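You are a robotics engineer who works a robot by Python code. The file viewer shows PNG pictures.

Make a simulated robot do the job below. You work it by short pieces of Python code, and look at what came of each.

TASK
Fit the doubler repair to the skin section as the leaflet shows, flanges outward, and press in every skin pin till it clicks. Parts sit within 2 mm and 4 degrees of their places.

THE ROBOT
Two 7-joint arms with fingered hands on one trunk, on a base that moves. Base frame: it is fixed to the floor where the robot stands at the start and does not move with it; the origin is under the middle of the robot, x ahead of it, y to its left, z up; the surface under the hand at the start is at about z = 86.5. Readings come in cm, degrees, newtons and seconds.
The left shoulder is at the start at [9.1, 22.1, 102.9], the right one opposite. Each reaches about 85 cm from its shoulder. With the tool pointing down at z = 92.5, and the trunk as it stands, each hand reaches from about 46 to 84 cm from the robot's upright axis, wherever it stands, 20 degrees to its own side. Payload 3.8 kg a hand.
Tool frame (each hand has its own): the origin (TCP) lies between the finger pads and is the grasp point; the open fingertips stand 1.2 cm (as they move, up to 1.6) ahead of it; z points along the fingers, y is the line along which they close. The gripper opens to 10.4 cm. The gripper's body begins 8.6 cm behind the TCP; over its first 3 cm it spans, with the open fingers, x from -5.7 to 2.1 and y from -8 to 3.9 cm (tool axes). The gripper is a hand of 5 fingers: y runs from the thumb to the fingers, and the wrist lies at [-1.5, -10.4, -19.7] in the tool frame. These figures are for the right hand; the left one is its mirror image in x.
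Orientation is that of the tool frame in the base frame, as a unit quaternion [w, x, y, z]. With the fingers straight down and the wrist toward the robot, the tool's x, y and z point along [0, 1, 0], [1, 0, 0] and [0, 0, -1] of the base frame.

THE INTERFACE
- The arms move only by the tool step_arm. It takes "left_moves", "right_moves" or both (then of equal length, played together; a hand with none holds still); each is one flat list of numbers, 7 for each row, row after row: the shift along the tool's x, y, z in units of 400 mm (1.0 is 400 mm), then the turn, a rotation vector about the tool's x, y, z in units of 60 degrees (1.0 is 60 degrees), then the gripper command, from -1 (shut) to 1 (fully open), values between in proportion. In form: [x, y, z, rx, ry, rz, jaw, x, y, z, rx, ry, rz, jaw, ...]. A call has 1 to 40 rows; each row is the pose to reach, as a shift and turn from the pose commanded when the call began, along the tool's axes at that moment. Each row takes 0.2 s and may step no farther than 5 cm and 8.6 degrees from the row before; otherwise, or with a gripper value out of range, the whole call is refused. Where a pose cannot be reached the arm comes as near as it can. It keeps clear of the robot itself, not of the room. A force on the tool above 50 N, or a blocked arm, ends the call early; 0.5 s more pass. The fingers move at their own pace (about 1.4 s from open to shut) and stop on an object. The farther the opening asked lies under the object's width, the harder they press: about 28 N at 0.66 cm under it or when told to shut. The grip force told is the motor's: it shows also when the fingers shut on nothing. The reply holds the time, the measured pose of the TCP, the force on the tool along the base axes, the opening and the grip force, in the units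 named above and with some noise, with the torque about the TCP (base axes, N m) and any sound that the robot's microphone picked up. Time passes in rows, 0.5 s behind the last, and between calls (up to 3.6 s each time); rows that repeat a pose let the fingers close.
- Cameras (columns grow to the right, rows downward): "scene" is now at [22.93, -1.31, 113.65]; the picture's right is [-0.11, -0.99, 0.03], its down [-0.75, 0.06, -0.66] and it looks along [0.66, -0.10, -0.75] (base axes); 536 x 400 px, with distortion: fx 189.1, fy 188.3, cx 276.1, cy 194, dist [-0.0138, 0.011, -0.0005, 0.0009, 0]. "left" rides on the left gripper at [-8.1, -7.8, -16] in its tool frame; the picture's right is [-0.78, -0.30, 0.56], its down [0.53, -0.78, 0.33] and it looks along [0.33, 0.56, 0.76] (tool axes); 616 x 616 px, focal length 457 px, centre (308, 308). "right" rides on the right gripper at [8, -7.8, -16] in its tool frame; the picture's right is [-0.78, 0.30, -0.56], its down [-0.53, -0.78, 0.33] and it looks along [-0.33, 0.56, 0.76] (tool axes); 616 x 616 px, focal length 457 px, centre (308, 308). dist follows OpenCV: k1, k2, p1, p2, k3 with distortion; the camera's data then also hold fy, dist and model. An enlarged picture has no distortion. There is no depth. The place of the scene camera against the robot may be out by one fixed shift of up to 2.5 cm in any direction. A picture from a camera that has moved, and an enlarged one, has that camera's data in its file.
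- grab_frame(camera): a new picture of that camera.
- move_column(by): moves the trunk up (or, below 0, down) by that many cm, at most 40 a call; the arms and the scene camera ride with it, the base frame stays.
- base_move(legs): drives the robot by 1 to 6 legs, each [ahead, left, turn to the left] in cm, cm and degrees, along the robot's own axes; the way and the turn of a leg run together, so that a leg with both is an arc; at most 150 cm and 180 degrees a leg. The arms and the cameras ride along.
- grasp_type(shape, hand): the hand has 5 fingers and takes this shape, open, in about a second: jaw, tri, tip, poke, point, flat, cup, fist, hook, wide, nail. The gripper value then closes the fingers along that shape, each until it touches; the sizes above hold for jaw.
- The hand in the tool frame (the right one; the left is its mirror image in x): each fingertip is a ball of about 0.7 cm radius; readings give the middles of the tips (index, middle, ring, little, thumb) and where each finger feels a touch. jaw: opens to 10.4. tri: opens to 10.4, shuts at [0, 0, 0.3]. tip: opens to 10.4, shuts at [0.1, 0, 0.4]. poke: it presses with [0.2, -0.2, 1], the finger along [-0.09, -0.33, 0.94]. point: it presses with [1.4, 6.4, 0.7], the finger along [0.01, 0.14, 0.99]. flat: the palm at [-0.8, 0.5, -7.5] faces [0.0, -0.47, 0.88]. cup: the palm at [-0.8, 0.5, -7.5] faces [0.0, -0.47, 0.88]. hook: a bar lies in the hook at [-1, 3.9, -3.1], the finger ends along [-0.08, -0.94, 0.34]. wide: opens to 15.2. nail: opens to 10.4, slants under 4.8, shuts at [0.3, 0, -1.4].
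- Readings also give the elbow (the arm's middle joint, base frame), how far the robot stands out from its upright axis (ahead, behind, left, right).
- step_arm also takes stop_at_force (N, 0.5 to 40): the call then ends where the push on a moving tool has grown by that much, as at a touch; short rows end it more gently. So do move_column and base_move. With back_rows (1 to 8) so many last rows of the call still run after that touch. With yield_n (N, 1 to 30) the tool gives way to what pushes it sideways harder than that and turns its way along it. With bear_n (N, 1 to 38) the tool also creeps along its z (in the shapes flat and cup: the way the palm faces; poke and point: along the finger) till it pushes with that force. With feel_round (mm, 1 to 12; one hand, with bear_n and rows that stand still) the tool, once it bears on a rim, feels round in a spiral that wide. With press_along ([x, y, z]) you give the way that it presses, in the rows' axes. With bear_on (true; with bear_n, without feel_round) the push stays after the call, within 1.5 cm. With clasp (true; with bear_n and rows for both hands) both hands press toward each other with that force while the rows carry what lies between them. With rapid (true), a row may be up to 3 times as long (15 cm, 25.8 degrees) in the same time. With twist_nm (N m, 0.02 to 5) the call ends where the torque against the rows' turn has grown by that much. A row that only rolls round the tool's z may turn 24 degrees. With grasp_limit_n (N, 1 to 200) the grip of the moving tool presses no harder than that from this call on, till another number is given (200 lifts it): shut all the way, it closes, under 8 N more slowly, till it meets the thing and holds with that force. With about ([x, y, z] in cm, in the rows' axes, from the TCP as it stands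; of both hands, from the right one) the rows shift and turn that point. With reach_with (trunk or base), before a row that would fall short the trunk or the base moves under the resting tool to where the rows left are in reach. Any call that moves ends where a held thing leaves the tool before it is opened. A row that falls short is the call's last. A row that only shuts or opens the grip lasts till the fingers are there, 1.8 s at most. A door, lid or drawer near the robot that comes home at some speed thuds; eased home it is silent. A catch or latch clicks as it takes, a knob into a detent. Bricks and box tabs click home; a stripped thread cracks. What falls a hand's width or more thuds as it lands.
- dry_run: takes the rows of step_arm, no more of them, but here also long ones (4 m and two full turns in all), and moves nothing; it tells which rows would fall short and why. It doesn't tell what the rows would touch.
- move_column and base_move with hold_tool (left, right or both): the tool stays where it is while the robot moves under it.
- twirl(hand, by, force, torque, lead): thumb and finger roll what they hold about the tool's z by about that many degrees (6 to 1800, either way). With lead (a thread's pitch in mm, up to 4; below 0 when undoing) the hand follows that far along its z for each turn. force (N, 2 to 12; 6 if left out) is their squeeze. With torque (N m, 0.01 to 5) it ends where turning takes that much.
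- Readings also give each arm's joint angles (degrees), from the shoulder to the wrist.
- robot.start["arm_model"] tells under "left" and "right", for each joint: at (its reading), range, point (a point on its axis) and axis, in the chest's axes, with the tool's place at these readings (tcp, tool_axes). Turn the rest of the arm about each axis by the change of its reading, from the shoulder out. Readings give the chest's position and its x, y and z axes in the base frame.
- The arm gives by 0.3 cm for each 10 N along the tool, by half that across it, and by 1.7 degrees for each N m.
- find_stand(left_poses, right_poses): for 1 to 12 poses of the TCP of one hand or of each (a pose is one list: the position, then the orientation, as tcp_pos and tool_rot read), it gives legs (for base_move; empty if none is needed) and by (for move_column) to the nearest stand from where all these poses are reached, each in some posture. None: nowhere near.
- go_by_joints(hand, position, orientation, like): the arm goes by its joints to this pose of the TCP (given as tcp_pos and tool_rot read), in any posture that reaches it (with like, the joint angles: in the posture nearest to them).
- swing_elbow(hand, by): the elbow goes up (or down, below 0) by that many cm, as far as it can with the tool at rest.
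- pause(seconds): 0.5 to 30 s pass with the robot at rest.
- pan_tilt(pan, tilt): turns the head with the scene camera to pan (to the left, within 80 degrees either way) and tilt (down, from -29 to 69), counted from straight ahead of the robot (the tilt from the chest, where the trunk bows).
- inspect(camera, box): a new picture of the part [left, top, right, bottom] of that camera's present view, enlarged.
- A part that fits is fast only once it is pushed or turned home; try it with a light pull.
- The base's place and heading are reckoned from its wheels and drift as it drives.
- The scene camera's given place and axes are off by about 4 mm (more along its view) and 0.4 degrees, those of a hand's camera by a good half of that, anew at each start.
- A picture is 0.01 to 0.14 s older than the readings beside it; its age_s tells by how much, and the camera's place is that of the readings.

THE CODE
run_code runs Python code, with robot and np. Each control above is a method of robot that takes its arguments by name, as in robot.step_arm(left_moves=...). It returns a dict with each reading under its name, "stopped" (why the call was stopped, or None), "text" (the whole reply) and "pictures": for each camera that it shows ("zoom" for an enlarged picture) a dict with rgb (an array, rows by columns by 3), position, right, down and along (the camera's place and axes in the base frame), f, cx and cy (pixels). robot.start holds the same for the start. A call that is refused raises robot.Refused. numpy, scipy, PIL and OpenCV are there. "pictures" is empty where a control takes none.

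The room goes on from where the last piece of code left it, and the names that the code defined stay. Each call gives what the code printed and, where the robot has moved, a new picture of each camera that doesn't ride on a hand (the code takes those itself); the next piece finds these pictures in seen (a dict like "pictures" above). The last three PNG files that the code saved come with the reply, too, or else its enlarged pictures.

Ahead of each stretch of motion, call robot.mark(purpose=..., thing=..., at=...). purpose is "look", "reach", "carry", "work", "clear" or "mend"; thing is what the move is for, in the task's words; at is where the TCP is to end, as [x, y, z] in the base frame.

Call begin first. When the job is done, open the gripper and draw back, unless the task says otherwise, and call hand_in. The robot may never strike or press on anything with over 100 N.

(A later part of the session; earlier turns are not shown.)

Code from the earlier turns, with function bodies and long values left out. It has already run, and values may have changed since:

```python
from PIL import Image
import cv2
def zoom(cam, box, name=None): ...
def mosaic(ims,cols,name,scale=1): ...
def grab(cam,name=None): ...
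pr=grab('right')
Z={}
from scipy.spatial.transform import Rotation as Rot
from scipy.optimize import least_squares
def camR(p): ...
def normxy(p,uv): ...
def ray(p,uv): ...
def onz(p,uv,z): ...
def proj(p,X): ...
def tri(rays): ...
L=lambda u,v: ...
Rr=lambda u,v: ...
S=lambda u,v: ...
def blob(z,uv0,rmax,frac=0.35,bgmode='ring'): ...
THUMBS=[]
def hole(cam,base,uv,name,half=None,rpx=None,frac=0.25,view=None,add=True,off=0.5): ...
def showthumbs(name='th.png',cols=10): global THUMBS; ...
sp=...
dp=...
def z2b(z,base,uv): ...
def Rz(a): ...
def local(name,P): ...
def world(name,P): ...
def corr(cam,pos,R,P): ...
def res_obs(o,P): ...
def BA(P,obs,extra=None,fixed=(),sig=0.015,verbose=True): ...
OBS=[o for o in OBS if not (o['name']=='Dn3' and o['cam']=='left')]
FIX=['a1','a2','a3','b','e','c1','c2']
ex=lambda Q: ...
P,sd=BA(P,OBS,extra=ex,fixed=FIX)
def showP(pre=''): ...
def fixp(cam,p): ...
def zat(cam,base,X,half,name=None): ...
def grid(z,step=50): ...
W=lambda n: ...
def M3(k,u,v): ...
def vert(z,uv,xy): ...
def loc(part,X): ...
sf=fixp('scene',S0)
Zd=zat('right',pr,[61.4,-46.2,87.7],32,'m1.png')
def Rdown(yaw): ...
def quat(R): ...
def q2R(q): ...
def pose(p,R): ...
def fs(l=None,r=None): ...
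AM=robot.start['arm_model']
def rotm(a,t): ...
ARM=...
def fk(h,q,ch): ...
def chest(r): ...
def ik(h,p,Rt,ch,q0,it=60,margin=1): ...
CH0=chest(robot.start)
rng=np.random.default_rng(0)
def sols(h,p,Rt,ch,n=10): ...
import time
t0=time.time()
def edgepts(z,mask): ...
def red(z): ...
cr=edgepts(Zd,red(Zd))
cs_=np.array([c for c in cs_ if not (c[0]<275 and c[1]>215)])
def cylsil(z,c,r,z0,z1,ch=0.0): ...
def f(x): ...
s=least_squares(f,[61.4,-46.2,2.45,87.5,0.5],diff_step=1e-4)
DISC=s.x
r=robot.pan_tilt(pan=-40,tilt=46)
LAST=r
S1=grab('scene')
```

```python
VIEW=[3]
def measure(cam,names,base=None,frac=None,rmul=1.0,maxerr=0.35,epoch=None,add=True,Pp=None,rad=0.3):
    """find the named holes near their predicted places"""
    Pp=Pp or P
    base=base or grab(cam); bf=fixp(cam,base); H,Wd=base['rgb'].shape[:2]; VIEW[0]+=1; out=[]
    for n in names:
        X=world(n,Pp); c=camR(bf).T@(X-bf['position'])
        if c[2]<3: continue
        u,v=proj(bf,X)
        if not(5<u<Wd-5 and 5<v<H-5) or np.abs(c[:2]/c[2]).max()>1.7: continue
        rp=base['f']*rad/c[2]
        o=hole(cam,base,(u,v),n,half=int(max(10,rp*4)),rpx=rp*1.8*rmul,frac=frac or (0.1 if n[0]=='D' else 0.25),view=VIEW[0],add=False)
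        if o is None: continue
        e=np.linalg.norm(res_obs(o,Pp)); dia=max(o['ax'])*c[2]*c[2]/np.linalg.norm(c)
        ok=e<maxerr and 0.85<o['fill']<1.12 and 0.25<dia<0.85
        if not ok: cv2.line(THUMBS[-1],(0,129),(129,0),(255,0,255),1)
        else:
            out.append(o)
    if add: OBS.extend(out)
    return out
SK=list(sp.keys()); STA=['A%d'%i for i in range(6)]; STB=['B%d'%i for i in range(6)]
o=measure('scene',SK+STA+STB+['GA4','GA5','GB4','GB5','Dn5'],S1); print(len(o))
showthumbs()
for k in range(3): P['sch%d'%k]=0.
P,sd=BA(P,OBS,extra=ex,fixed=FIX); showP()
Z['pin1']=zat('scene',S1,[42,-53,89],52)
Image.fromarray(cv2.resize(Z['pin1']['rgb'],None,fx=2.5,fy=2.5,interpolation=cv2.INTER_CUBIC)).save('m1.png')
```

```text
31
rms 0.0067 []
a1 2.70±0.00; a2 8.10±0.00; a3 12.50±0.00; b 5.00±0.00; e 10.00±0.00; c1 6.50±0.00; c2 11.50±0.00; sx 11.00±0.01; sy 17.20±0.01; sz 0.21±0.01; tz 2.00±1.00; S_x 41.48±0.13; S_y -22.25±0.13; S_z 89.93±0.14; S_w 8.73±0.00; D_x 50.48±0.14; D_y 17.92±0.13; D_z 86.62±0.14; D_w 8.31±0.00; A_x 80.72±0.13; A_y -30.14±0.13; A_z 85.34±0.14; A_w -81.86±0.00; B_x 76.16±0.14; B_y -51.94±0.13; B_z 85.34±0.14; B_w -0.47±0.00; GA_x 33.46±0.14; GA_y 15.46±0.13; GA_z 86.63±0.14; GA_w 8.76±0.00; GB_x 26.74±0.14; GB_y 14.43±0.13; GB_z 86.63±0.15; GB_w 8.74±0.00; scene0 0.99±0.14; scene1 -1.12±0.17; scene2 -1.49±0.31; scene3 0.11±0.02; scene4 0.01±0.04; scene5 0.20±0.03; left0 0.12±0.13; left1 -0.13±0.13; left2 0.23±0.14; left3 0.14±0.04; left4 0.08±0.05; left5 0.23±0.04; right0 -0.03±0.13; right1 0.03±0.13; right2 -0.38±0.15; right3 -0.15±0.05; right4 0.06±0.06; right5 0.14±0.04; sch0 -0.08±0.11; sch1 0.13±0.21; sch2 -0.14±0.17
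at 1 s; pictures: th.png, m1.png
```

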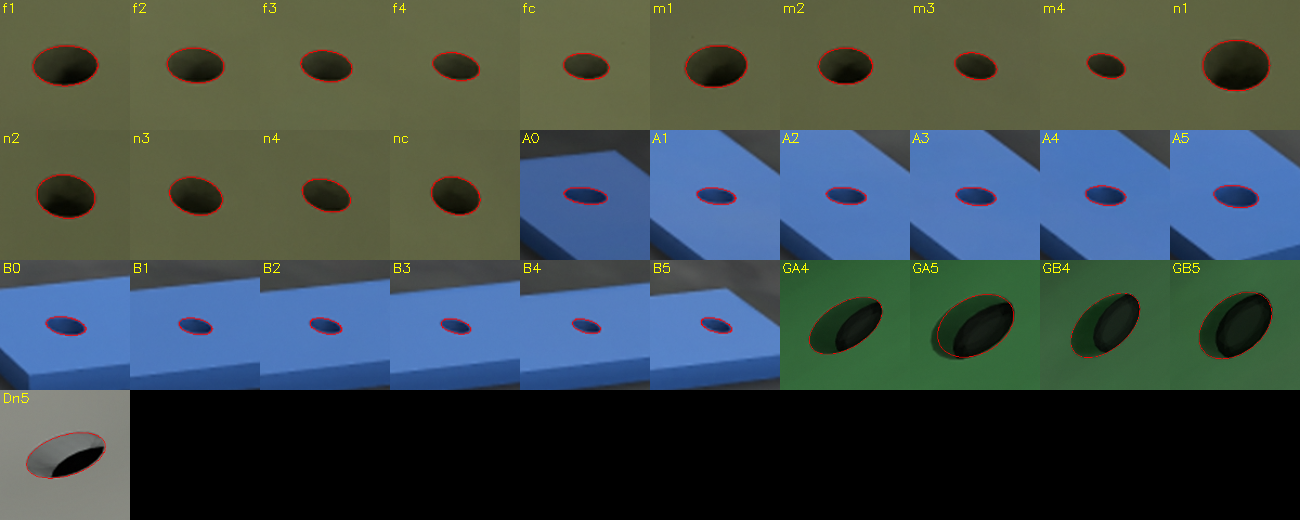

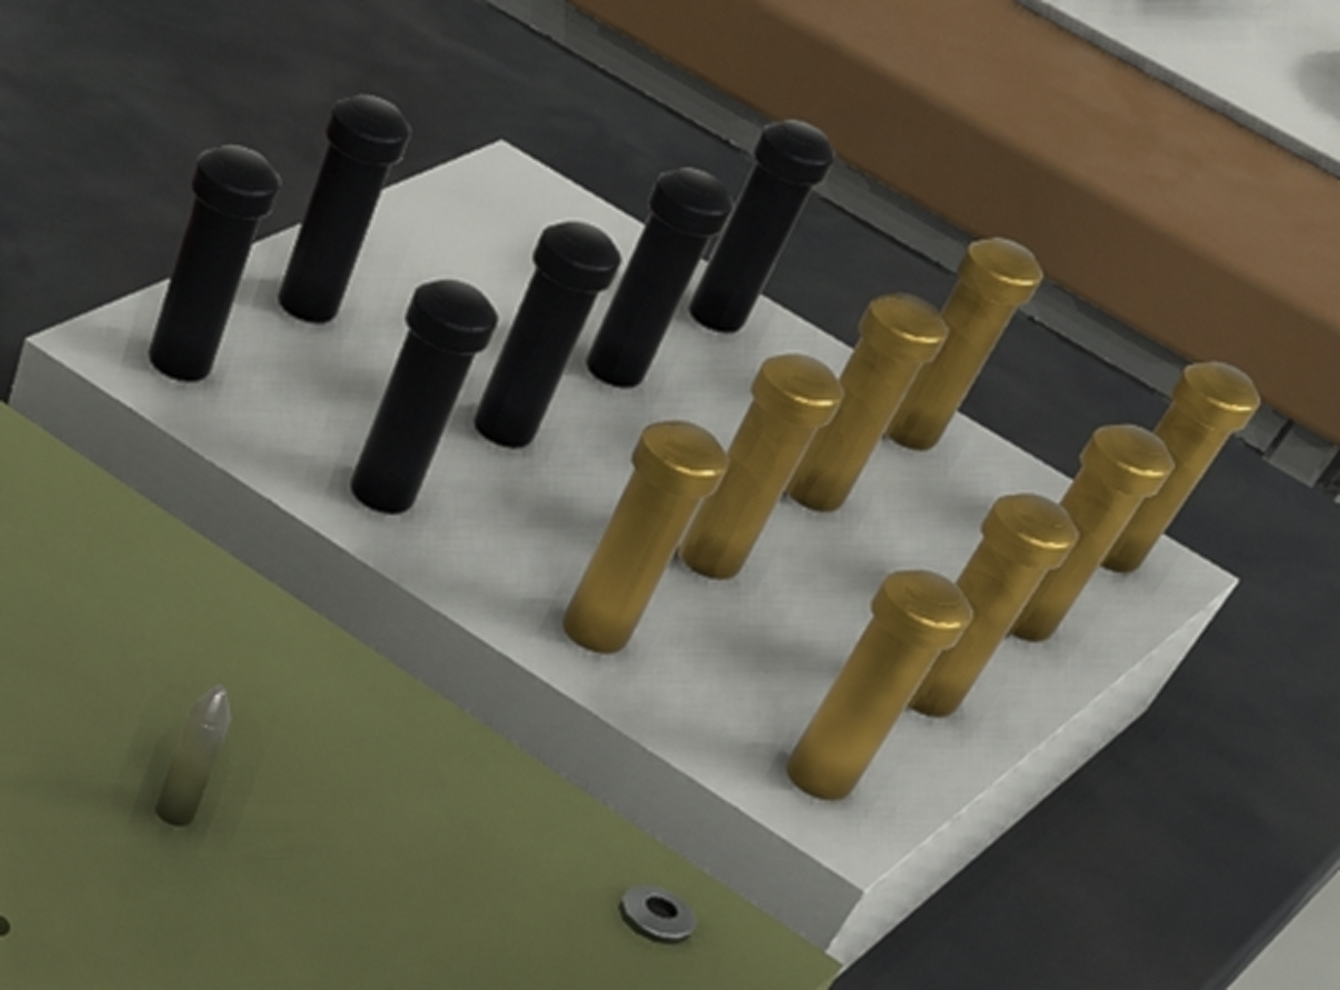

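```python
zr=fixp('right',Z['r_pins']); zs_=Z['pin1']
def fix_once(cam,z): return fixp(cam,z)
# Z['pin1'] was corrected with the current P
R_=lambda u,v:ray(zr,((u-801)/1.3,v/1.3)); S_=lambda u,v:ray(zs_,(u/2.5,v/2.5))
cs=[]
for a,b in [((1093,57),(27,341)),((873,703),(863,891)),((1417,792),(1238,579)),((1508,218),(501,139))]:
    X,e=tri([R_(*a),S_(*b)]); print('corner',X,loc('S',X),np.array(e)); cs.append(X)
ZB=np.mean([c[2] for c in cs])
hr=[(1170,117),(1289,163),(1124,270),(1252,311),(1370,349),None,(1073,441),(1212,478),None,None,(1014,636),(1165,666),(1303,692),(1428,717)]
hs=[(237,175),(370,121),(451,308),(577,250),(690,194),(795,146),(680,452),(796,384),(904,320),(1000,265),(922,602),(1030,523),(1127,455),(1218,390)]
bs=[(182,357),(309,301),(384,487),(506,423),(617,364),(719,311),(597,625),(711,551),(818,487),(913,427),(820,769),(930,690),(1031,615),(1120,548)]
for a,b,c in zip(hr,hs,bs):
    Xb=onz(zs_,np.array(c)/2.5,ZB)
    if a: X,e=tri([R_(*a),S_(*b)]); print(loc('S',X),np.array(e),loc('S',Xb))
    else: print(None,loc('S',Xb))
d=np.linalg.norm(onz(zs_,(820/2.5,769/2.5),ZB)-zs_['position']); print('body dia',68/2.5/zs_['f']*np.dot(onz(zs_,(820/2.5,769/2.5),ZB)-zs_['position'],zs_['along']), 'head',99/2.5/zs_['f']*np.dot(onz(zs_,(922/2.5,602/2.5),ZB+4)-zs_['position'],zs_['along']))
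Xb=onz(zs_,(820/2.5,769/2.5),ZB)
for uv in [(924,585),(922,602),(917,622)]: print(vert(zs_,np.array(uv)/2.5,Xb)[0][2]-ZB)
```

```text
corner [ 52.35 -45.71  87.9 ] [  7.18 -24.84  -2.04] [0.03 0.03]
corner [ 33.21 -48.62  87.91] [-12.18 -24.81  -2.02] [0.01 0.01]
corner [ 35.92 -66.33  87.92] [-12.19 -42.72  -2.02] [0.01 0.01]
corner [ 55.06 -63.29  87.98] [  7.19 -42.62  -1.96] [0.02 0.02]
[  5.   -26.97   1.36] [0. 0.] [  5.16 -27.35  -2.01]
[  4.96 -31.38   1.43] [0. 0.] [  5.15 -31.84  -2.01]
[  0.02 -26.96   1.36] [0.03 0.03] [  0.16 -27.37  -2.01]
[  0.01 -31.41   1.36] [0.01 0.01] [  0.14 -31.9   -2.01]
[  0.01 -35.84   1.4 ] [0.02 0.02] [  0.15 -36.45  -2.01]
None [  0.12 -40.97  -2.01]
[ -4.96 -27.     1.31] [0.01 0.01] [ -4.88 -27.36  -2.01]
[ -4.96 -31.48   1.31] [0.03 0.03] [ -4.85 -31.94  -2.01]
None [ -4.92 -36.47  -2.01]
None [ -4.92 -40.99  -2.01]
[ -9.96 -26.99   1.31] [0.01 0.01] [ -9.87 -27.37  -2.01]
[ -9.97 -31.46   1.34] [0.02 0.02] [ -9.95 -31.9   -2.01]
[ -9.96 -36.     1.29] [0.01 0.01] [ -9.99 -36.56  -2.01]
[ -9.99 -40.47   1.34] [0.01 0.01] [-10.01 -41.11  -2.01]
body dia 1.2314133267105511 head 1.6114591243360896
3.3990126374897898
3.154696584158785
2.846574005548817
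at 1 s; pictures: none, as the robot has not moved
```

```python
s1=fixp('scene',S1)
for uv in [(540,995),(600,930),(700,880),(800,858),(890,865),(955,780),(905,600),(1040,460)]:
    print(uv,onz(s1,np.array(uv)/2.5,85),onz(s1,np.array(uv)/2.5,95))
for uv in [(680,712),(770,830),(400,940),(560,760)]: print('base',onz(s1,np.array(uv)/2.5,20))
print('table corner',loc('S',onz(s1,np.array((1042,236))/2.5,85)),loc('S',onz(s1,np.array((600,700))/2.5,85)), 'robot',loc('S',[0.19,0.05,0]))
def T2B(x,y,z=None):
    X=np.array([P['S_x'],P['S_y'],P['S_z']])+Rz(P['S_w'])@np.array([x,y,0 if z is None else z]); return X
SW=np.degrees(P['S_w'])
def chest_at(xr,yr,th,dz=0,ch=None):
    ch=ch or CH0
    R=Rz(np.radians(SW+th)); o=T2B(xr,yr); o[2]=dz
    return o+R@(ch[0]-[0.19,0.05,0]),R@ch[1]
def margin(h,p,Rt,ch,n=6):
    """largest wrist/limit margin at which the pose is still reached"""
    best=None
    for m in (25,15,8,1):
        A=ARM[h]
        for i in range(n):
            sg=1
            q0=[A['at'],[90,60,-40,90,60,-80,0],[100,30,-60,90,0,-60,60],[90,80,0,90,90,-60,-60],[90,80,0,90,-90,60,60],[60,60,0,100,-60,80,100]][i]
            q,e,pts=ik(h,np.array(p,float),Rt,ch,q0,30,margin=m)
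            if e<0.1 and pts[3][2]>95: return m,q.round().astype(int).tolist(),pts[3].round().tolist()
    return None
def rep(stand,items):
    ch=chest_at(*stand); print('stand',stand)
    for nm,h,p,y in items: print('  ',nm,h,y,margin(h,T2B(*p),Rdown(SW+y),ch))
rep((-37.3,28.3,-8.5),[('disc','right',(16.4,-27.2,-2),y) for y in (0,30,60)]+[('ctr','right',(0,0,1),y) for y in (45,60,90)]+[('dbl','left',(15,38.3,-2),0),('ctr','left',(0,0,1.5),0)])
rep((-52,12,0),[('disc','right',(16.4,-27.2,-2),y) for y in (0,30)]+[('ctr','right',(0,0,1),y) for y in (0,30,60,90)]+[('dbl','left',(15,38.3,-2),0),('ctr','left',(0,0,1.5),0),('GA','left',(0,38.5,-2),0),('GB','left',(-6.7,38.5,-2),180),('GB','left',(-6.7,38.5,-2),0),('far','left',(7.3,0,2),0),('near','left',(-7.3,0,2),0),('near','left',(-7.3,0,2),180),('far','right',(5,0,2),0),('near','right',(-5,0,2),0)])
```

```text
(540, 995) [14.71 -2.01 85.  ] [16.65 -4.07 95.  ]
(600, 930) [14.74 -4.67 85.  ] [16.67 -5.7  95.  ]
(700, 880) [13.27 -8.78 85.  ] [15.77 -8.21 95.  ]
(800, 858) [ 10.85 -12.8   85.  ] [ 14.29 -10.67  95.  ]
(890, 865) [  7.84 -15.97  85.  ] [ 12.45 -12.61  95.  ]
(955, 780) [  7.63 -21.54  85.  ] [ 12.32 -16.02  95.  ]
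(905, 600) [ 15.25 -27.23  85.  ] [ 16.98 -19.49  95.  ]
(1040, 460) [ 15.38 -46.8   85.  ] [ 17.06 -31.46  95.  ]
base [ 17.16 -24.52  20.  ]
base [ -5.68 -25.35  20.  ]
base [18.82 22.27 20.  ]
base [23.69 -4.55 20.  ]
table corner [-17.2  -58.11  -4.93] [-17.44  15.71  -4.93] robot [-37.43  28.31 -89.93]
stand (-37.3, 28.3, -8.5)
   disc right 0 (25, [89, 75, -60, 82, 86, -65, -4], [19.0, -50.0, 101.0])
   disc right 30 (25, [91, 67, -58, 64, 103, -77, -45], [23.0, -48.0, 101.0])
   disc right 60 (25, [119, 52, -109, 33, 139, -90, -88], [30.0, -43.0, 106.0])
   ctr right 45 (8, [92, 93, -60, 134, 109, -64, -12], [11.0, -51.0, 104.0])
   ctr right 60 (15, [91, 89, -59, 129, 117, -69, -30], [13.0, -51.0, 104.0])
   ctr right 90 (25, [92, 78, -61, 117, 126, -85, -57], [18.0, -50.0, 102.0])
   dbl left 0 (8, [96, 61, -69, 131, 57, -92, 73], [26.0, 47.0, 101.0])
   ctr left 0 (1, [112, -20, -80, 84, 57, -111, 103], [36.0, 10.0, 106.0])
stand (-52, 12, 0)
   disc right 0 (25, [93, 59, -61, 76, 70, -68, 15], [21.0, -59.0, 100.0])
   disc right 30 (25, [95, 54, -59, 61, 90, -71, -28], [23.0, -58.0, 100.0])
   ctr right 0 (15, [97, 50, -66, 124, 59, -94, 67], [24.0, -56.0, 101.0])
   ctr right 30 (15, [94, 57, -62, 121, 73, -77, 33], [22.0, -59.0, 100.0])
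   ctr right 60 (25, [93, 56, -61, 112, 94, -72, -7], [22.0, -59.0, 100.0])
   ctr right 90 (25, [94, 49, -61, 98, 109, -83, -41], [24.0, -56.0, 100.0])
   dbl left 0 (25, [98, 53, -71, 90, 63, -72, 36], [10.0, 29.0, 101.0])
   ctr left 0 (25, [120, 6, -89, 94, 66, -90, 88], [22.0, 9.0, 110.0])
   GA left 0 (15, [92, 78, -65, 126, 66, -75, 49], [-2.0, 34.0, 102.0])
   GB left 180 (8, [147, 43, -138, 93, 139, -104, -147], [10.0, 26.0, 116.0])
   GB left 0 (1, [82, 90, -55, 140, 69, -73, 53], [-8.0, 34.0, 103.0])
   far left 0 (25, [114, 2, -84, 77, 60, -88, 74], [23.0, 8.0, 107.0])
   near left 0 (25, [129, 6, -93, 106, 75, -90, 100], [21.0, 9.0, 114.0])
   near left 180 (8, [126, -12, -105, 49, 149, -107, -117], [22.0, 0.0, 111.0])
   far right 0 (25, [103, 46, -71, 113, 60, -90, 62], [25.0, -54.0, 102.0])
   near right 0 (8, [98, 53, -64, 133, 63, -99, 72], [23.0, -57.0, 101.0])
at 1 s; pictures: none, as the robot has not moved
```

```python
def rob(r): return np.array(r['robot x, y, heading'],float)
def leg_to(r,xr,yr,th):
    x,y,h=rob(r); tgt=T2B(xr,yr)[:2]; dth=np.radians(np.degrees(P['S_w'])+th-h)
    d=Rz(-np.radians(h))[:2,:2]@(tgt-[x,y])
    if abs(dth)>1e-4:
        V=np.array([[np.sin(dth),-(1-np.cos(dth))],[1-np.cos(dth),np.sin(dth)]])/dth; d=np.linalg.solve(V,d)
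    return [float(round(d[0],1)),float(round(d[1],1)),float(round(np.degrees(dth),1))]
def brief(r,hs=('left','right')):
    print('t',r['t'],'stopped:',r['stopped'],'| robot',r['robot x, y, heading'],'chest',r['chest position'],round(np.degrees(np.arcsin(-r['chest axes'][0][2])),1))
    for h in hs: print(' ',h,r[h+'_tcp_pos'],r[h+'_tool_rot'],'F',r[h+'_contact_force'],'T',r[h+'_ft_torque'],'w',r[h+'_gripper_width'],'gf',r[h+'_gripper_force'],'\n    q',r[h+'_joint angles'],'elb',r[h+'_elbow'],'\n    tips',r[h+'_fingertips'])
    known=('t','robot x','chest','head pan','stands out','trunk travel')
    for line in r['text'].split('\n'):
        k=line.split(':')[0]
        if k in r and (k.startswith(('robot x','chest','head pan','stands out','trunk travel')) or k=='t' or k.split('_',1)[-1] in('tcp_pos','tool_rot','contact_force','ft_torque','gripper_width','gripper_force','shape','fingertips','joint angles','elbow')): continue
        print('  >',line)
lg=leg_to(LAST,-51,11,0); print(lg)
robot.mark(purpose='reach',thing='filler disc',at=[61.9,-46.5,88])
r=robot.base_move(legs=[lg]); brief(r)
r=robot.move_column(by=9,hold_tool='both'); brief(r); print(r['trunk travel left (down, up)'],r['stands out'])
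r=robot.pan_tilt(pan=-8,tilt=32); LAST=r
```

```text
[-12.3, -18.3, 8.4]
t 3.5 stopped: None | robot [-10.89, -19.01, 8.5] chest [-5.92, -18.06, 103.99] 16.7
  left [38.67, -18.39, 109.59] [0.0, 0.653, 0.757, 0.0] F [0.8, 0.2, -0.4] T [-0.04, 0.01, 0.02] w 10.37 gf 0.1 
    q [121.7, 6.0, -60.2, 89.5, 65.5, -115.2, 72.2] elb [22.13, 8.76, 112.0] 
    tips [[-0.53, 5.83, 0.31], [1.15, 5.84, 0.43], [2.87, 6.06, 0.01], [4.21, 5.73, -1.94], [0.04, -5.96, 0.21]]
  right [37.56, -57.19, 115.91] [0.001, 0.652, 0.758, -0.001] F [-0.4, 0.0, 0.5] T [-0.05, 0.03, -0.01] w 10.38 gf 0.0 
    q [119.1, 77.7, -41.0, 93.4, 86.0, -115.2, 12.6] elb [12.67, -66.29, 106.72] 
    tips [[0.62, 5.76, 0.29], [-1.12, 5.89, 0.41], [-2.75, 5.94, 0.11], [-4.33, 5.77, -1.88], [-0.02, -5.93, 0.21]]
t 5.6 stopped: None | robot [-10.88, -18.99, 8.5] chest [-9.68, -18.81, 113.77] 9.1
  left [38.61, -18.44, 109.51] [-0.001, 0.653, 0.757, 0.001] F [-0.3, -0.7, -0.2] T [0.0, -0.02, 0.04] w 10.37 gf 0.1 
    q [105.1, 11.2, -69.7, 95.8, 60.2, -104.8, 75.2] elb [19.17, 10.64, 117.3] 
    tips [[-0.53, 5.83, 0.31], [1.15, 5.84, 0.43], [2.87, 6.06, 0.01], [4.21, 5.73, -1.94], [0.04, -5.96, 0.21]]
  right [37.48, -57.32, 115.85] [0.0, 0.652, 0.758, 0.0] F [0.4, 0.2, -0.7] T [0.02, 0.01, 0.01] w 10.38 gf 0.1 
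    q [97.6, 92.0, -49.2, 105.1, 91.8, -92.0, 13.6] elb [3.43, -68.83, 115.31] 
    tips [[0.62, 5.76, 0.29], [-1.12, 5.89, 0.41], [-2.75, 5.94, 0.11], [-4.33, 5.77, -1.88], [-0.02, -5.93, 0.21]]
[-21.2, 24.4] [56.9, 39.1, 34.3, 57.2]
at 7 s; pictures: scene
```

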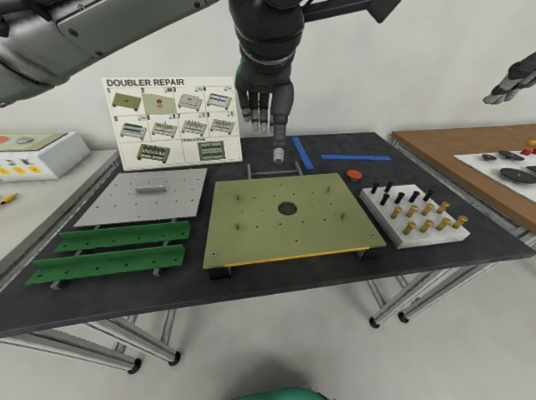

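```python
EP=[0]; HEAD={0:0.3}; PIV=np.array([41.5,-22.2,0])
for o in OBS: o['ep']=0
def new_epoch(r):
    EP[0]+=1; k=EP[0]; HEAD[k]=rob(r)[2]
    for c in 'xyw': P['E%d%s'%(k,c)]=P.get('E%d%s'%(k-1,c),0.)
def Etf(ep,P):
    if ep==0: return np.eye(3),np.zeros(3)
    R=Rz(np.radians(P['E%dw'%ep])); return R,PIV-R@PIV+[P['E%dx'%ep],P['E%dy'%ep],0]
def corr(cam,pos,R,P,ep=None,view=None):
    ep=EP[0] if ep is None else ep
    t=np.array([P[cam+'0'],P[cam+'1'],P[cam+'2']]); w=np.radians([P[cam+'3'],P[cam+'4'],P[cam+'5']])
    if cam=='scene':
        pos=pos+Rz(np.radians(HEAD[ep]))@t+R@np.array([P['sch0'],P['sch1'],P['sch2']])
    else: pos=pos+R@t
    if view is not None and 'V%d_0'%view in P:
        pos=pos+[P['V%d_%d'%(view,k)] for k in range(3)]; w=w+np.radians([P['V%d_%d'%(view,k)] for k in range(3,6)])
    a=np.linalg.norm(w); R2=R@rotm(w/a,a) if a>0 else R
    Re,te=Etf(ep,P); return Re@pos+te,Re@R2
def res_obs(o,P):
    pos,R=corr(o['cam'],o['pos'],o['R'],P,o.get('ep'),o['view'])
    c=R.T@(world(o['name'],P)-pos)
    return (c[:2]/c[2]-o['n'])*c[2]
def BA(P,obs,extra=None,fixed=(),sig=0.01,verbose=True,only=None):
    for o in obs: o.setdefault('ep',EP[0])
    keys=[k for k in P if k not in fixed] if only is None else list(only)
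    groups={}
    for o in obs: groups.setdefault((o['cam'],o['view']),[]).append(o)
    G=[(g[0],[o['name'] for o in g],np.array([o['n'] for o in g]),np.array([o.get('s',1) for o in g])[:,None]) for g in groups.values()]
    names=sorted({o['name'] for o in obs})
    def f(x):
        Q=dict(P);Q.update(zip(keys,x)); Wd={n:world(n,Q) for n in names}; r=[]
        for o,ns,nn,ss in G:
            pos,R=corr(o['cam'],o['pos'],o['R'],Q,o['ep'],o['view'])
            c=(np.array([Wd[n] for n in ns])-pos)@R
            r.append(((c[:,:2]-nn*c[:,2:])/(sig*ss)).ravel())
        pr_=[Q['scene'+str(k)]/1.3 for k in range(3)]+[Q['scene'+str(k)]/0.3 for k in range(3,6)]
        for c in ('left','right'): pr_+=[Q[c+str(k)]/0.2 for k in range(3)]+[Q[c+str(k)]/0.2 for k in range(3,6)]
        pr_+=[Q['sch'+str(k)]/0.3 for k in range(3)]
        pr_+=[Q[k]/(0.02 if int(k[-1])<3 else 0.02) for k in keys if k[0]=='V']
        pr_+=[(Q[k]-P[k])/100 for k in keys]
        if extra: pr_+=list(extra(Q))
        return np.concatenate(r+[np.array(pr_)])
    s=least_squares(f,[P[k] for k in keys],loss='soft_l1',f_scale=3,x_scale='jac',max_nfev=30)
    Q=dict(P);Q.update(zip(keys,s.x))
    sd=dict(zip(keys,np.sqrt(np.diag(np.linalg.pinv(s.jac.T@s.jac)))))
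    if verbose:
        rr=np.array([np.linalg.norm(res_obs(o,Q)) for o in obs]); print('rms',np.sqrt((rr**2).mean()).round(4),[(o['name'],o['view'],round(float(x),3)) for o,x in zip(obs,rr) if x>sig*4*o.get('s',1)])
    return Q,sd
def showP(pre=''): print('; '.join(f"{k} {P[k] if not k.endswith('_w') else np.degrees(P[k]):.2f}±{sd.get(k,0):.2f}" for k in P if k.startswith(pre) and k not in FIX and (k[0]!='V' or pre=='V')))
def addV():
    for v in {o['view'] for o in OBS}:
        for k in range(6): P.setdefault('V%d_%d'%(v,k),0.)
new_epoch(LAST)
S2=grab('scene')
z=zat('scene',S2,T2B(0,0,0),100); im=z['rgb'].copy()
for n in SK:
    u,v=proj(z,W(n)); cv2.circle(im,(int(u),int(v)),2,(255,0,0),-1)
Image.fromarray(cv2.resize(im,None,fx=2,fy=2)).save('m1.png')
pl=grab('left');pr=grab('right'); mosaic([pl['rgb'],pr['rgb']],2,'m2.png',1.2)
```

```text
at 7 s; pictures: m1.png, m2.png
```

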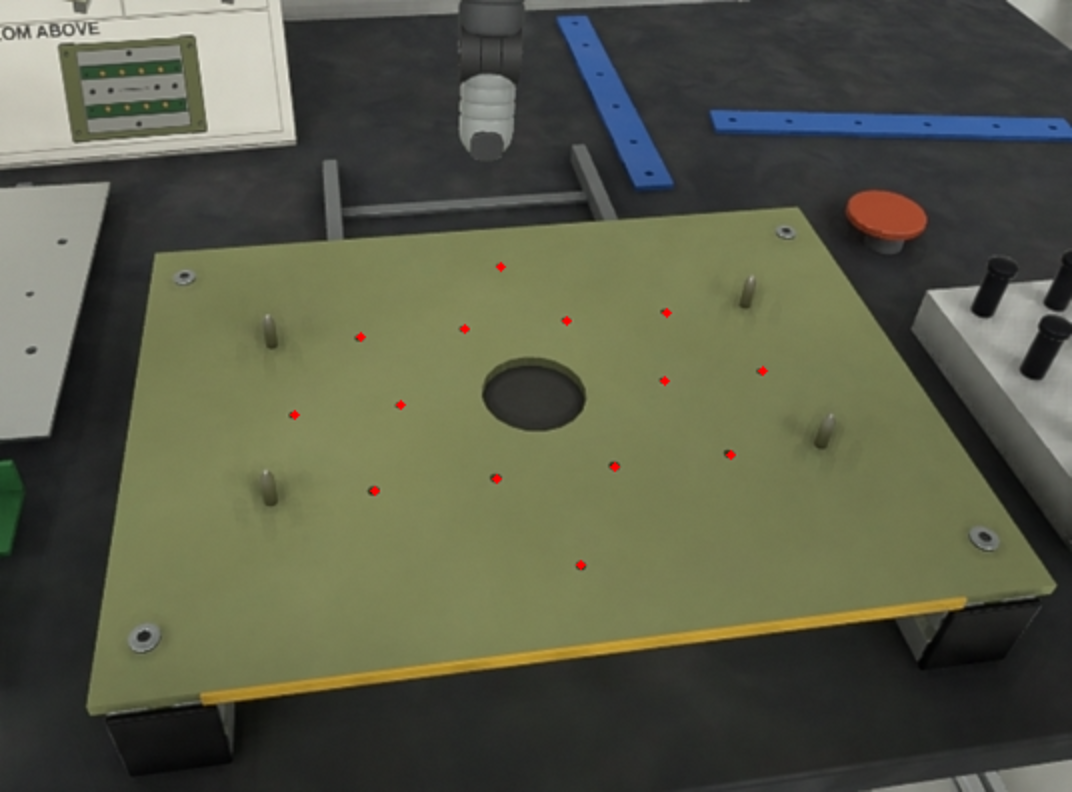

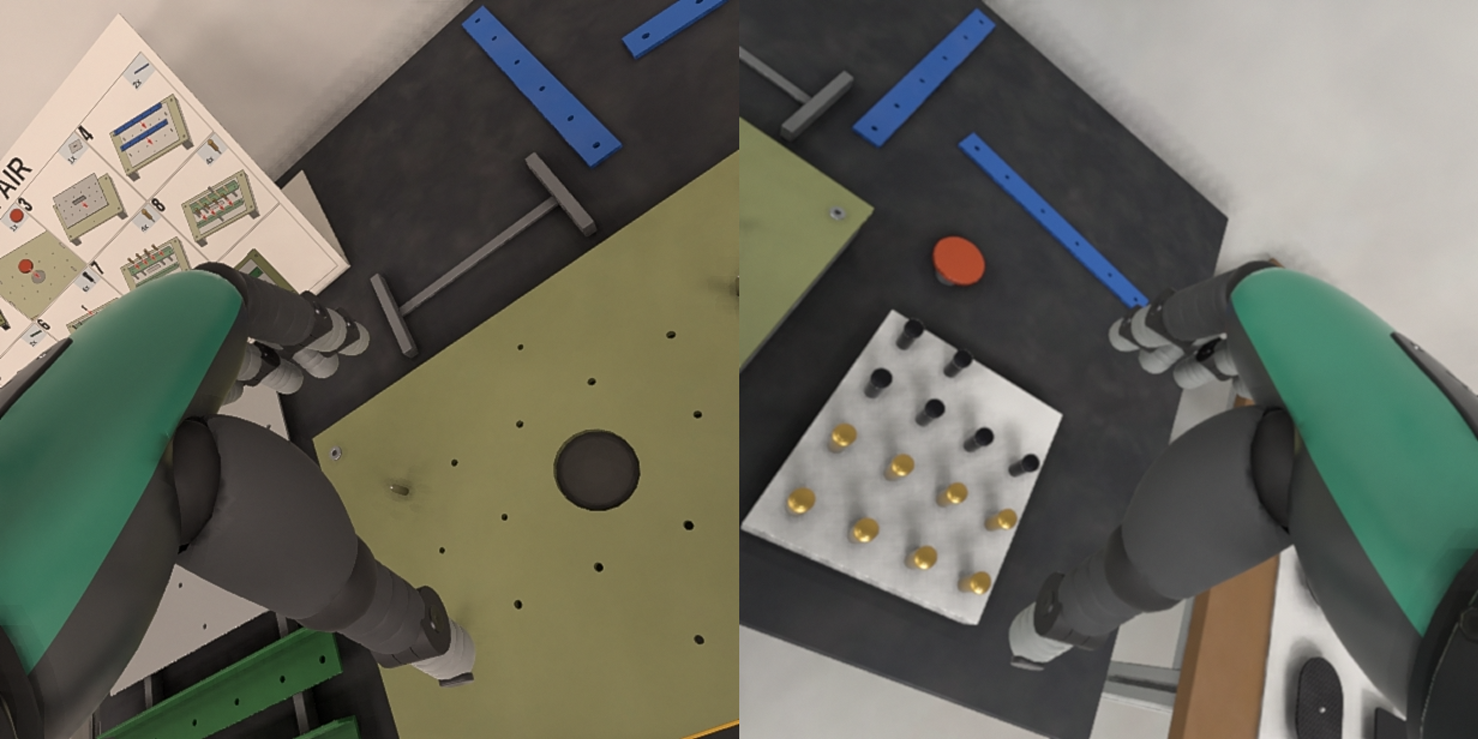

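```python
DB=list(dp.keys()); GA=['GA%d'%i for i in range(6)]; GB=['GB%d'%i for i in range(6)]
a=measure('scene',SK+STA+STB+DB+GA+GB,S2,rmul=0.8); b=measure('left',SK+STA+STB+GA,pl); c=measure('right',STA+STB,pr)
print(len(a),len(b),len(c)); showthumbs(cols=13)
addV(); t0=time.time()
P,sd=BA(P,OBS,extra=ex,fixed=FIX); showP(); print(time.time()-t0)
```

```text
56 23 12
rms 0.0063 [('GB0', 5, 0.047)]
sx 11.00±0.01; sy 17.20±0.01; sz 0.21±0.01; tz 2.00±1.00; S_x 41.48±0.15; S_y -22.25±0.15; S_z 89.96±0.16; S_w 8.77±0.00; D_x 50.46±0.16; D_y 17.93±0.15; D_z 86.64±0.16; D_w 8.33±0.00; A_x 80.71±0.15; A_y -30.11±0.16; A_z 85.36±0.16; A_w -81.83±0.00; B_x 76.16±0.16; B_y -51.90±0.15; B_z 85.36±0.16; B_w -0.42±0.00; GA_x 33.43±0.16; GA_y 15.45±0.15; GA_z 86.66±0.16; GA_w 8.79±0.00; GB_x 26.71±0.16; GB_y 14.43±0.15; GB_z 86.65±0.16; GB_w 8.82±0.00; scene0 0.87±0.16; scene1 -0.92±0.18; scene2 -2.10±0.26; scene3 0.08±0.02; scene4 -0.00±0.05; scene5 0.16±0.06; left0 0.13±0.15; left1 -0.06±0.15; left2 0.28±0.16; left3 0.16±0.04; left4 0.04±0.03; left5 0.14±0.06; right0 0.07±0.15; right1 0.01±0.14; right2 -0.37±0.17; right3 -0.12±0.05; right4 0.01±0.04; right5 0.17±0.06; sch0 0.16±0.11; sch1 -0.38±0.17; sch2 -0.55±0.13; E1x 0.15±0.03; E1y 0.00±0.03; E1w -0.09±0.02
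2.6081290245056152
at 7 s; pictures: th.png
```

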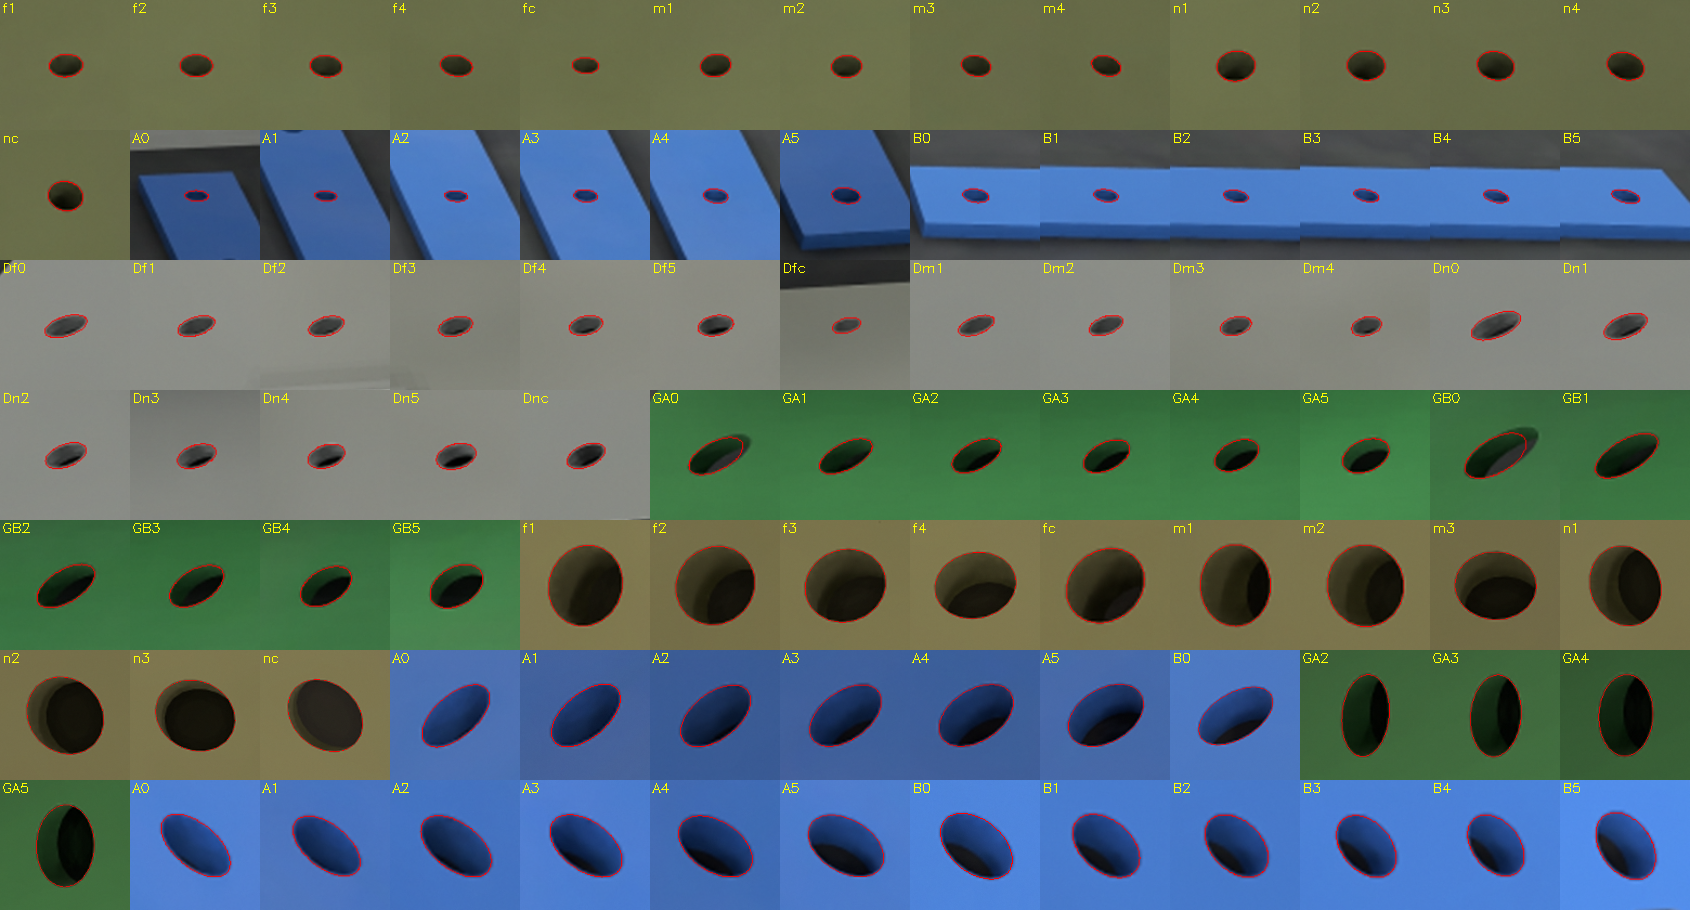

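```python
OBS=[o for o in OBS if not(o['name'] in('GA0','GB0'))]
Zd2=zat('right',pr,[61.9,-46.5,86.7],32); Zd3=zat('scene',S2,[61.9,-46.5,86.7],14)
def fitdisc(zs,x0,free=(0,1,2,3,4),step=6):
    cs=[edgepts(z,red(z))[::step] for z in zs]; x0=np.array(x0,float); free=list(free)
    def f(y):
        x=x0.copy(); x[free]=y; out=[]
        for z,c in zip(zs,cs):
            h=cylsil(z,x[:2],x[2],x[3]-x[4],x[3],0.06); out+=[cv2.pointPolygonTest(h,(float(u),float(v)),True)-0.5 for u,v in c]
        return out
    s=least_squares(f,x0[free],diff_step=1e-4,loss='soft_l1'); x=x0.copy(); x[free]=s.x; return x,np.std(s.fun)
DISC,e=fitdisc([Zd2,Zd3],DISC); print(DISC,e,loc('S',[DISC[0],DISC[1],DISC[3]]))
# mount of hand cameras, from readings
MOUNT={'left':[],'right':[]}
def addmount(r,h,p):
    Rt=q2R(r[h+'_tool_rot']); MOUNT[h].append((Rt.T@(p['position']-np.array(r[h+'_tcp_pos'])),Rt.T@camR(p)))
addmount(LAST,'left',pl);addmount(LAST,'right',pr)
for h in MOUNT: print(h,MOUNT[h][0][0],MOUNT[h][0][1].T.round(4).tolist())
def tcp(h,r=None):
    """TCP in the world frame"""
    r=r or LAST; Re,te=Etf(EP[0],P); return Re@np.array(r[h+'_tcp_pos'],float)+te,Re@q2R(r[h+'_tool_rot'])
def torep(p):
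    Re,te=Etf(EP[0],P); return Re.T@(np.array(p,float)-te)
def gw(w): return float(np.clip(2*w/10.4-1,-1,1))
GR={'left':1.0,'right':1.0}
def dense(p0,R0,g0,wps,blend=4.0):
    ps=[np.array(p0,float)]+[np.array(w[0],float) for w in wps]; Rs=[R0]+[w[1] for w in wps]; gs=[g0]+[w[2] for w in wps]
    n=len(ps)-1; U=[];X=[]
    def pt(u):
        i=min(int(u),n-1); return ps[i]+(ps[i+1]-ps[i])*(u-i)
    Ls=[np.linalg.norm(ps[i+1]-ps[i]) for i in range(n)]
    us=np.linspace(0,n,200*n+1); X=np.array([pt(u) for u in us])
    for i in range(1,n):
        b=wps[i-1][3] if len(wps[i-1])>3 else blend
        if b<=0 or Ls[i-1]<1e-6 or Ls[i]<1e-6: continue
        a0=min(b/Ls[i-1],0.5); a1=min(b/Ls[i],0.5); m=(us>i-a0)&(us<i+a1)
        t=np.where(us[m]<i,(us[m]-(i-a0))/a0*0.5,0.5+(us[m]-i)/a1*0.5)[:,None]
        X[m]=(1-t)**2*pt(i-a0)+2*t*(1-t)*ps[i]+t**2*pt(i+a1)
    rv=[Rot.from_matrix(Rs[i].T@Rs[i+1]).as_rotvec() for i in range(n)]
    def at(u):
        i=min(int(u),n-1); t=u-i
        return np.array([np.interp(u,us,X[:,k]) for k in range(3)]),Rs[i]@Rot.from_rotvec(rv[i]*t).as_matrix(),gs[i]+(gs[i+1]-gs[i])*t
    ang=np.array([np.degrees(np.linalg.norm(rv[min(int(u),n-1)]))/200 for u in us[:-1]])
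    return us,np.linalg.norm(np.diff(X,axis=0),axis=1),ang,at
def plan(h,wps,v=4.0,w=7.5,n=None,blend=4.0,acc=1.3,start=None,vend=None):
    p0,R0=start or tcp(h); us,dl,da,at=dense(p0,R0,GR[h],wps,blend)
    ds=np.maximum(np.maximum(dl/v,da/w),1e-6); s=np.r_[0,np.cumsum(ds)]; Ltot=s[-1]
    a=acc/v; sm=(s[1:]+s[:-1])/2
    vel=np.minimum(1,np.minimum(np.sqrt(2*a*sm),np.sqrt(2*a*0.7*(Ltot-sm))))+1e-9
    T=np.r_[0,np.cumsum(ds/vel)]; N=n or max(2,int(np.ceil(T[-1])))
    rows=[]
    for k in range(1,N+1):
        p,R,g=at(np.interp(T[-1]*k/N,T,us))
        rows.append(np.r_[R0.T@(p-p0)/40,np.degrees(Rot.from_matrix(R0.T@R).as_rotvec())/60,g])
    return np.array(rows)
def flat(rows): return [float(x) for x in np.round(np.array(rows),6).ravel()]
def step(rows_by_hand,dry=False,quiet=False,**kw):
    global LAST
    args={h+'_moves':flat(R) for h,R in rows_by_hand.items()}
    if dry:
        r=robot.dry_run(**args); print('dry:',r['text'].split('fingertips at the last')[0]); return r
    r=robot.step_arm(**args,**kw); LAST=r
    for h,R in rows_by_hand.items(): GR[h]=float(R[-1][6])
    if not quiet: brief(r,list(rows_by_hand))
    return r
def go(left=None,right=None,dry=False,v=4.0,w=7.5,blend=4.0,hold=0,acc=1.3,**kw):
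    pl_={h:wp for h,wp in (('left',left),('right',right)) if wp}
    N=max(len(plan(h,wp,v,w,blend=blend,acc=acc)) for h,wp in pl_.items())
    rows={h:plan(h,wp,v,w,n=N,blend=blend,acc=acc) for h,wp in pl_.items()}
    if hold: rows={h:np.vstack([R]+[R[-1:]]*hold) for h,R in rows.items()}
    return step(rows,dry=dry,**kw)
SW=np.degrees(P['S_w'])
def part(n,l=(0,0,0)): return np.array([P[n+'_x'],P[n+'_y'],P[n+'_z']])+Rz(P[n+'_w'])@np.array(l,float)
dc=np.array([DISC[0],DISC[1],DISC[3]])
wr=[(dc+[0,0,6],Rdown(SW+15),gw(6.6))]
wl=[(part('D',(0,0,9)),Rdown(np.degrees(P['D_w'])),gw(3.5))]
go(left=wl,right=wr,dry=True)
```

```text
[ 61.69 -46.56   2.49  87.05   0.54] 1.7612334898757265 [ 16.27 -27.11  -2.91]
left [ -7.87  -7.82 -16.04] [[-0.7752, -0.2961, 0.5579], [0.5347, -0.778, 0.33], [0.3363, 0.5541, 0.7615]]
right [  8.13  -7.79 -15.94] [[-0.7764, 0.2965, -0.5562], [-0.534, -0.7782, 0.3306], [-0.3348, 0.5536, 0.7625]]
dry: every row is in reach
left
at 7 s; pictures: scene, 282_zoom.png, 283_zoom.png
```

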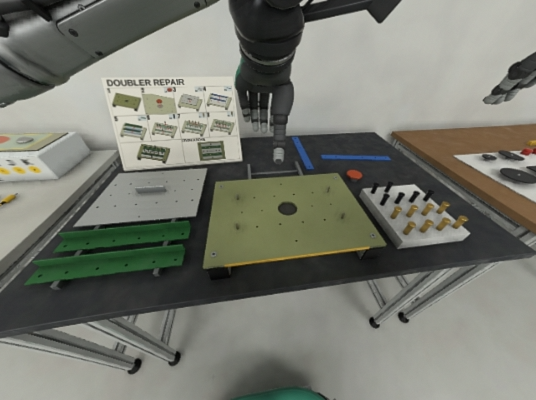

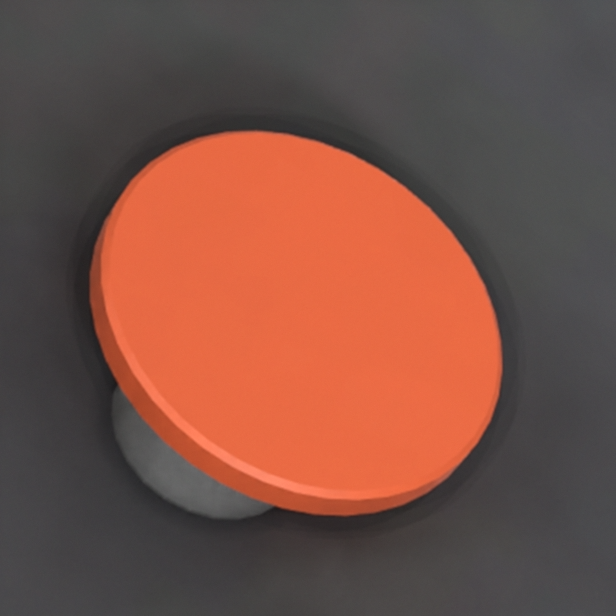

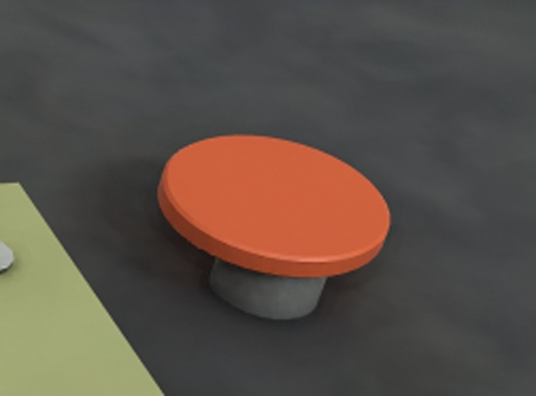

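```python
def orth(M):
    u,s,vt=np.linalg.svd(M); return u@vt
RM={'right':orth(np.array([[-0.7762,0.2960,-0.5568],[-0.5343,-0.7776,0.3314],[-0.3349,0.5547,0.7616]]).T)}
RM['left']=orth(np.array([[-0.7762,-0.2960,0.5568],[0.5343,-0.7776,0.3314],[0.3349,0.5547,0.7616]]).T)
TM={'right':np.array([8.0,-7.8,-16.0]),'left':np.array([-8.05,-7.8,-16.0])}
def cam2tcp(h,p):
    R=camR(p)@RM[h].T; pos=np.array(p['position'],float)-R@TM[h]
    Re,te=Etf(EP[0],P); return Re@pos+te,Re@R
PIC={}
def tcp(h):
    PIC[h]=grab(h); return cam2tcp(h,PIC[h])
def ypr(R):
    """yaw (table frame), tilt vector of tool z in table frame (deg)"""
    Rt=Rz(-P['S_w'])@R; return round(float(np.degrees(np.arctan2(Rt[1,1],Rt[0,1]))),2),np.degrees(Rt[:2,2]).round(2)
def where(h):
    p,R=tcp(h); Re,te=Etf(EP[0],P)
    print(h,'tcp',p,'T',loc('S',p),'yaw/tilt',ypr(R),'reading diff (tool)',R.T@(Re@np.array(LAST[h+'_tcp_pos'])+te-p)); return p,R
def mark(purpose,thing,at): robot.mark(purpose=purpose,thing=thing,at=[float(round(x,1)) for x in torep(at)])
mark('reach','filler disc',dc+[0,0,1])
r=robot.grasp_type(shape='tri',hand='right'); LAST=r; brief(r,['right'])
r=go(left=wl,right=wr)
where('left');where('right')
mosaic([PIC['left']['rgb'],PIC['right']['rgb']],2,'m2.png',1.2)
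```

```text
t 7.9 stopped: None | robot [-10.88, -18.99, 8.5] chest [-9.73, -18.82, 113.77] 9.1
  right [37.42, -57.44, 115.86] [0.001, 0.653, 0.757, 0.0] F [0.6, -0.3, 0.5] T [0.01, -0.02, 0.04] w 10.24 gf 0.0 
    q [97.6, 92.0, -49.1, 105.0, 91.8, -92.0, 13.6] elb [3.43, -68.83, 115.31] 
    tips [[0.75, 5.74, 0.26], [-0.89, 5.86, 0.42], [-2.45, -0.76, -5.12], [-3.75, -0.93, -5.57], [-0.02, -5.93, 0.21]]
t 11.3 stopped: None | robot [-10.88, -18.99, 8.5] chest [-9.64, -18.89, 114.09] 8.9
  left [50.22, 17.77, 95.41] [0.0, 0.653, 0.757, 0.0] F [-0.6, 0.2, -0.2] T [0.01, 0.0, -0.01] w 3.5 gf 0.1 
    q [87.9, 49.8, -71.1, 81.9, 62.3, -67.5, 32.6] elb [8.51, 26.96, 110.27] 
    tips [[-0.52, 2.55, 0.42], [1.05, 2.51, 0.29], [2.71, 2.51, -0.04], [4.22, 2.86, -1.17], [0.04, -2.52, 0.33]]
  right [61.7, -46.57, 93.17] [-0.001, 0.546, 0.838, -0.002] F [-0.1, -1.6, 0.8] T [-0.04, 0.0, 0.0] w 6.52 gf 0.1 
    q [85.4, 51.0, -66.4, 60.3, 82.2, -60.5, -10.0] elb [20.63, -58.1, 109.81] 
    tips [[0.87, 3.97, 0.43], [-0.94, 4.04, 0.4], [-2.54, -0.69, -5.49], [-3.73, -0.8, -6.2], [0.05, -4.08, 0.29]]
  > left joints allow a turn about the tool's z of: [70.0, -100.0]
  > right joints allow a turn about the tool's z of: [110.0, -30.0]
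left tcp [50.53 17.86 95.42] T [15.06 38.27  5.46] yaw/tilt (-0.52, array([ 0.08, -0.09])) reading diff (tool) [-0.09 -0.11  0.01]
right tcp [ 61.59 -46.68  92.95] T [ 16.15 -27.2    2.99] yaw/tilt (15.11, array([-0.16,  0.04])) reading diff (tool) [-0.02  0.23 -0.22]
at 11 s; pictures: scene, m2.png
```

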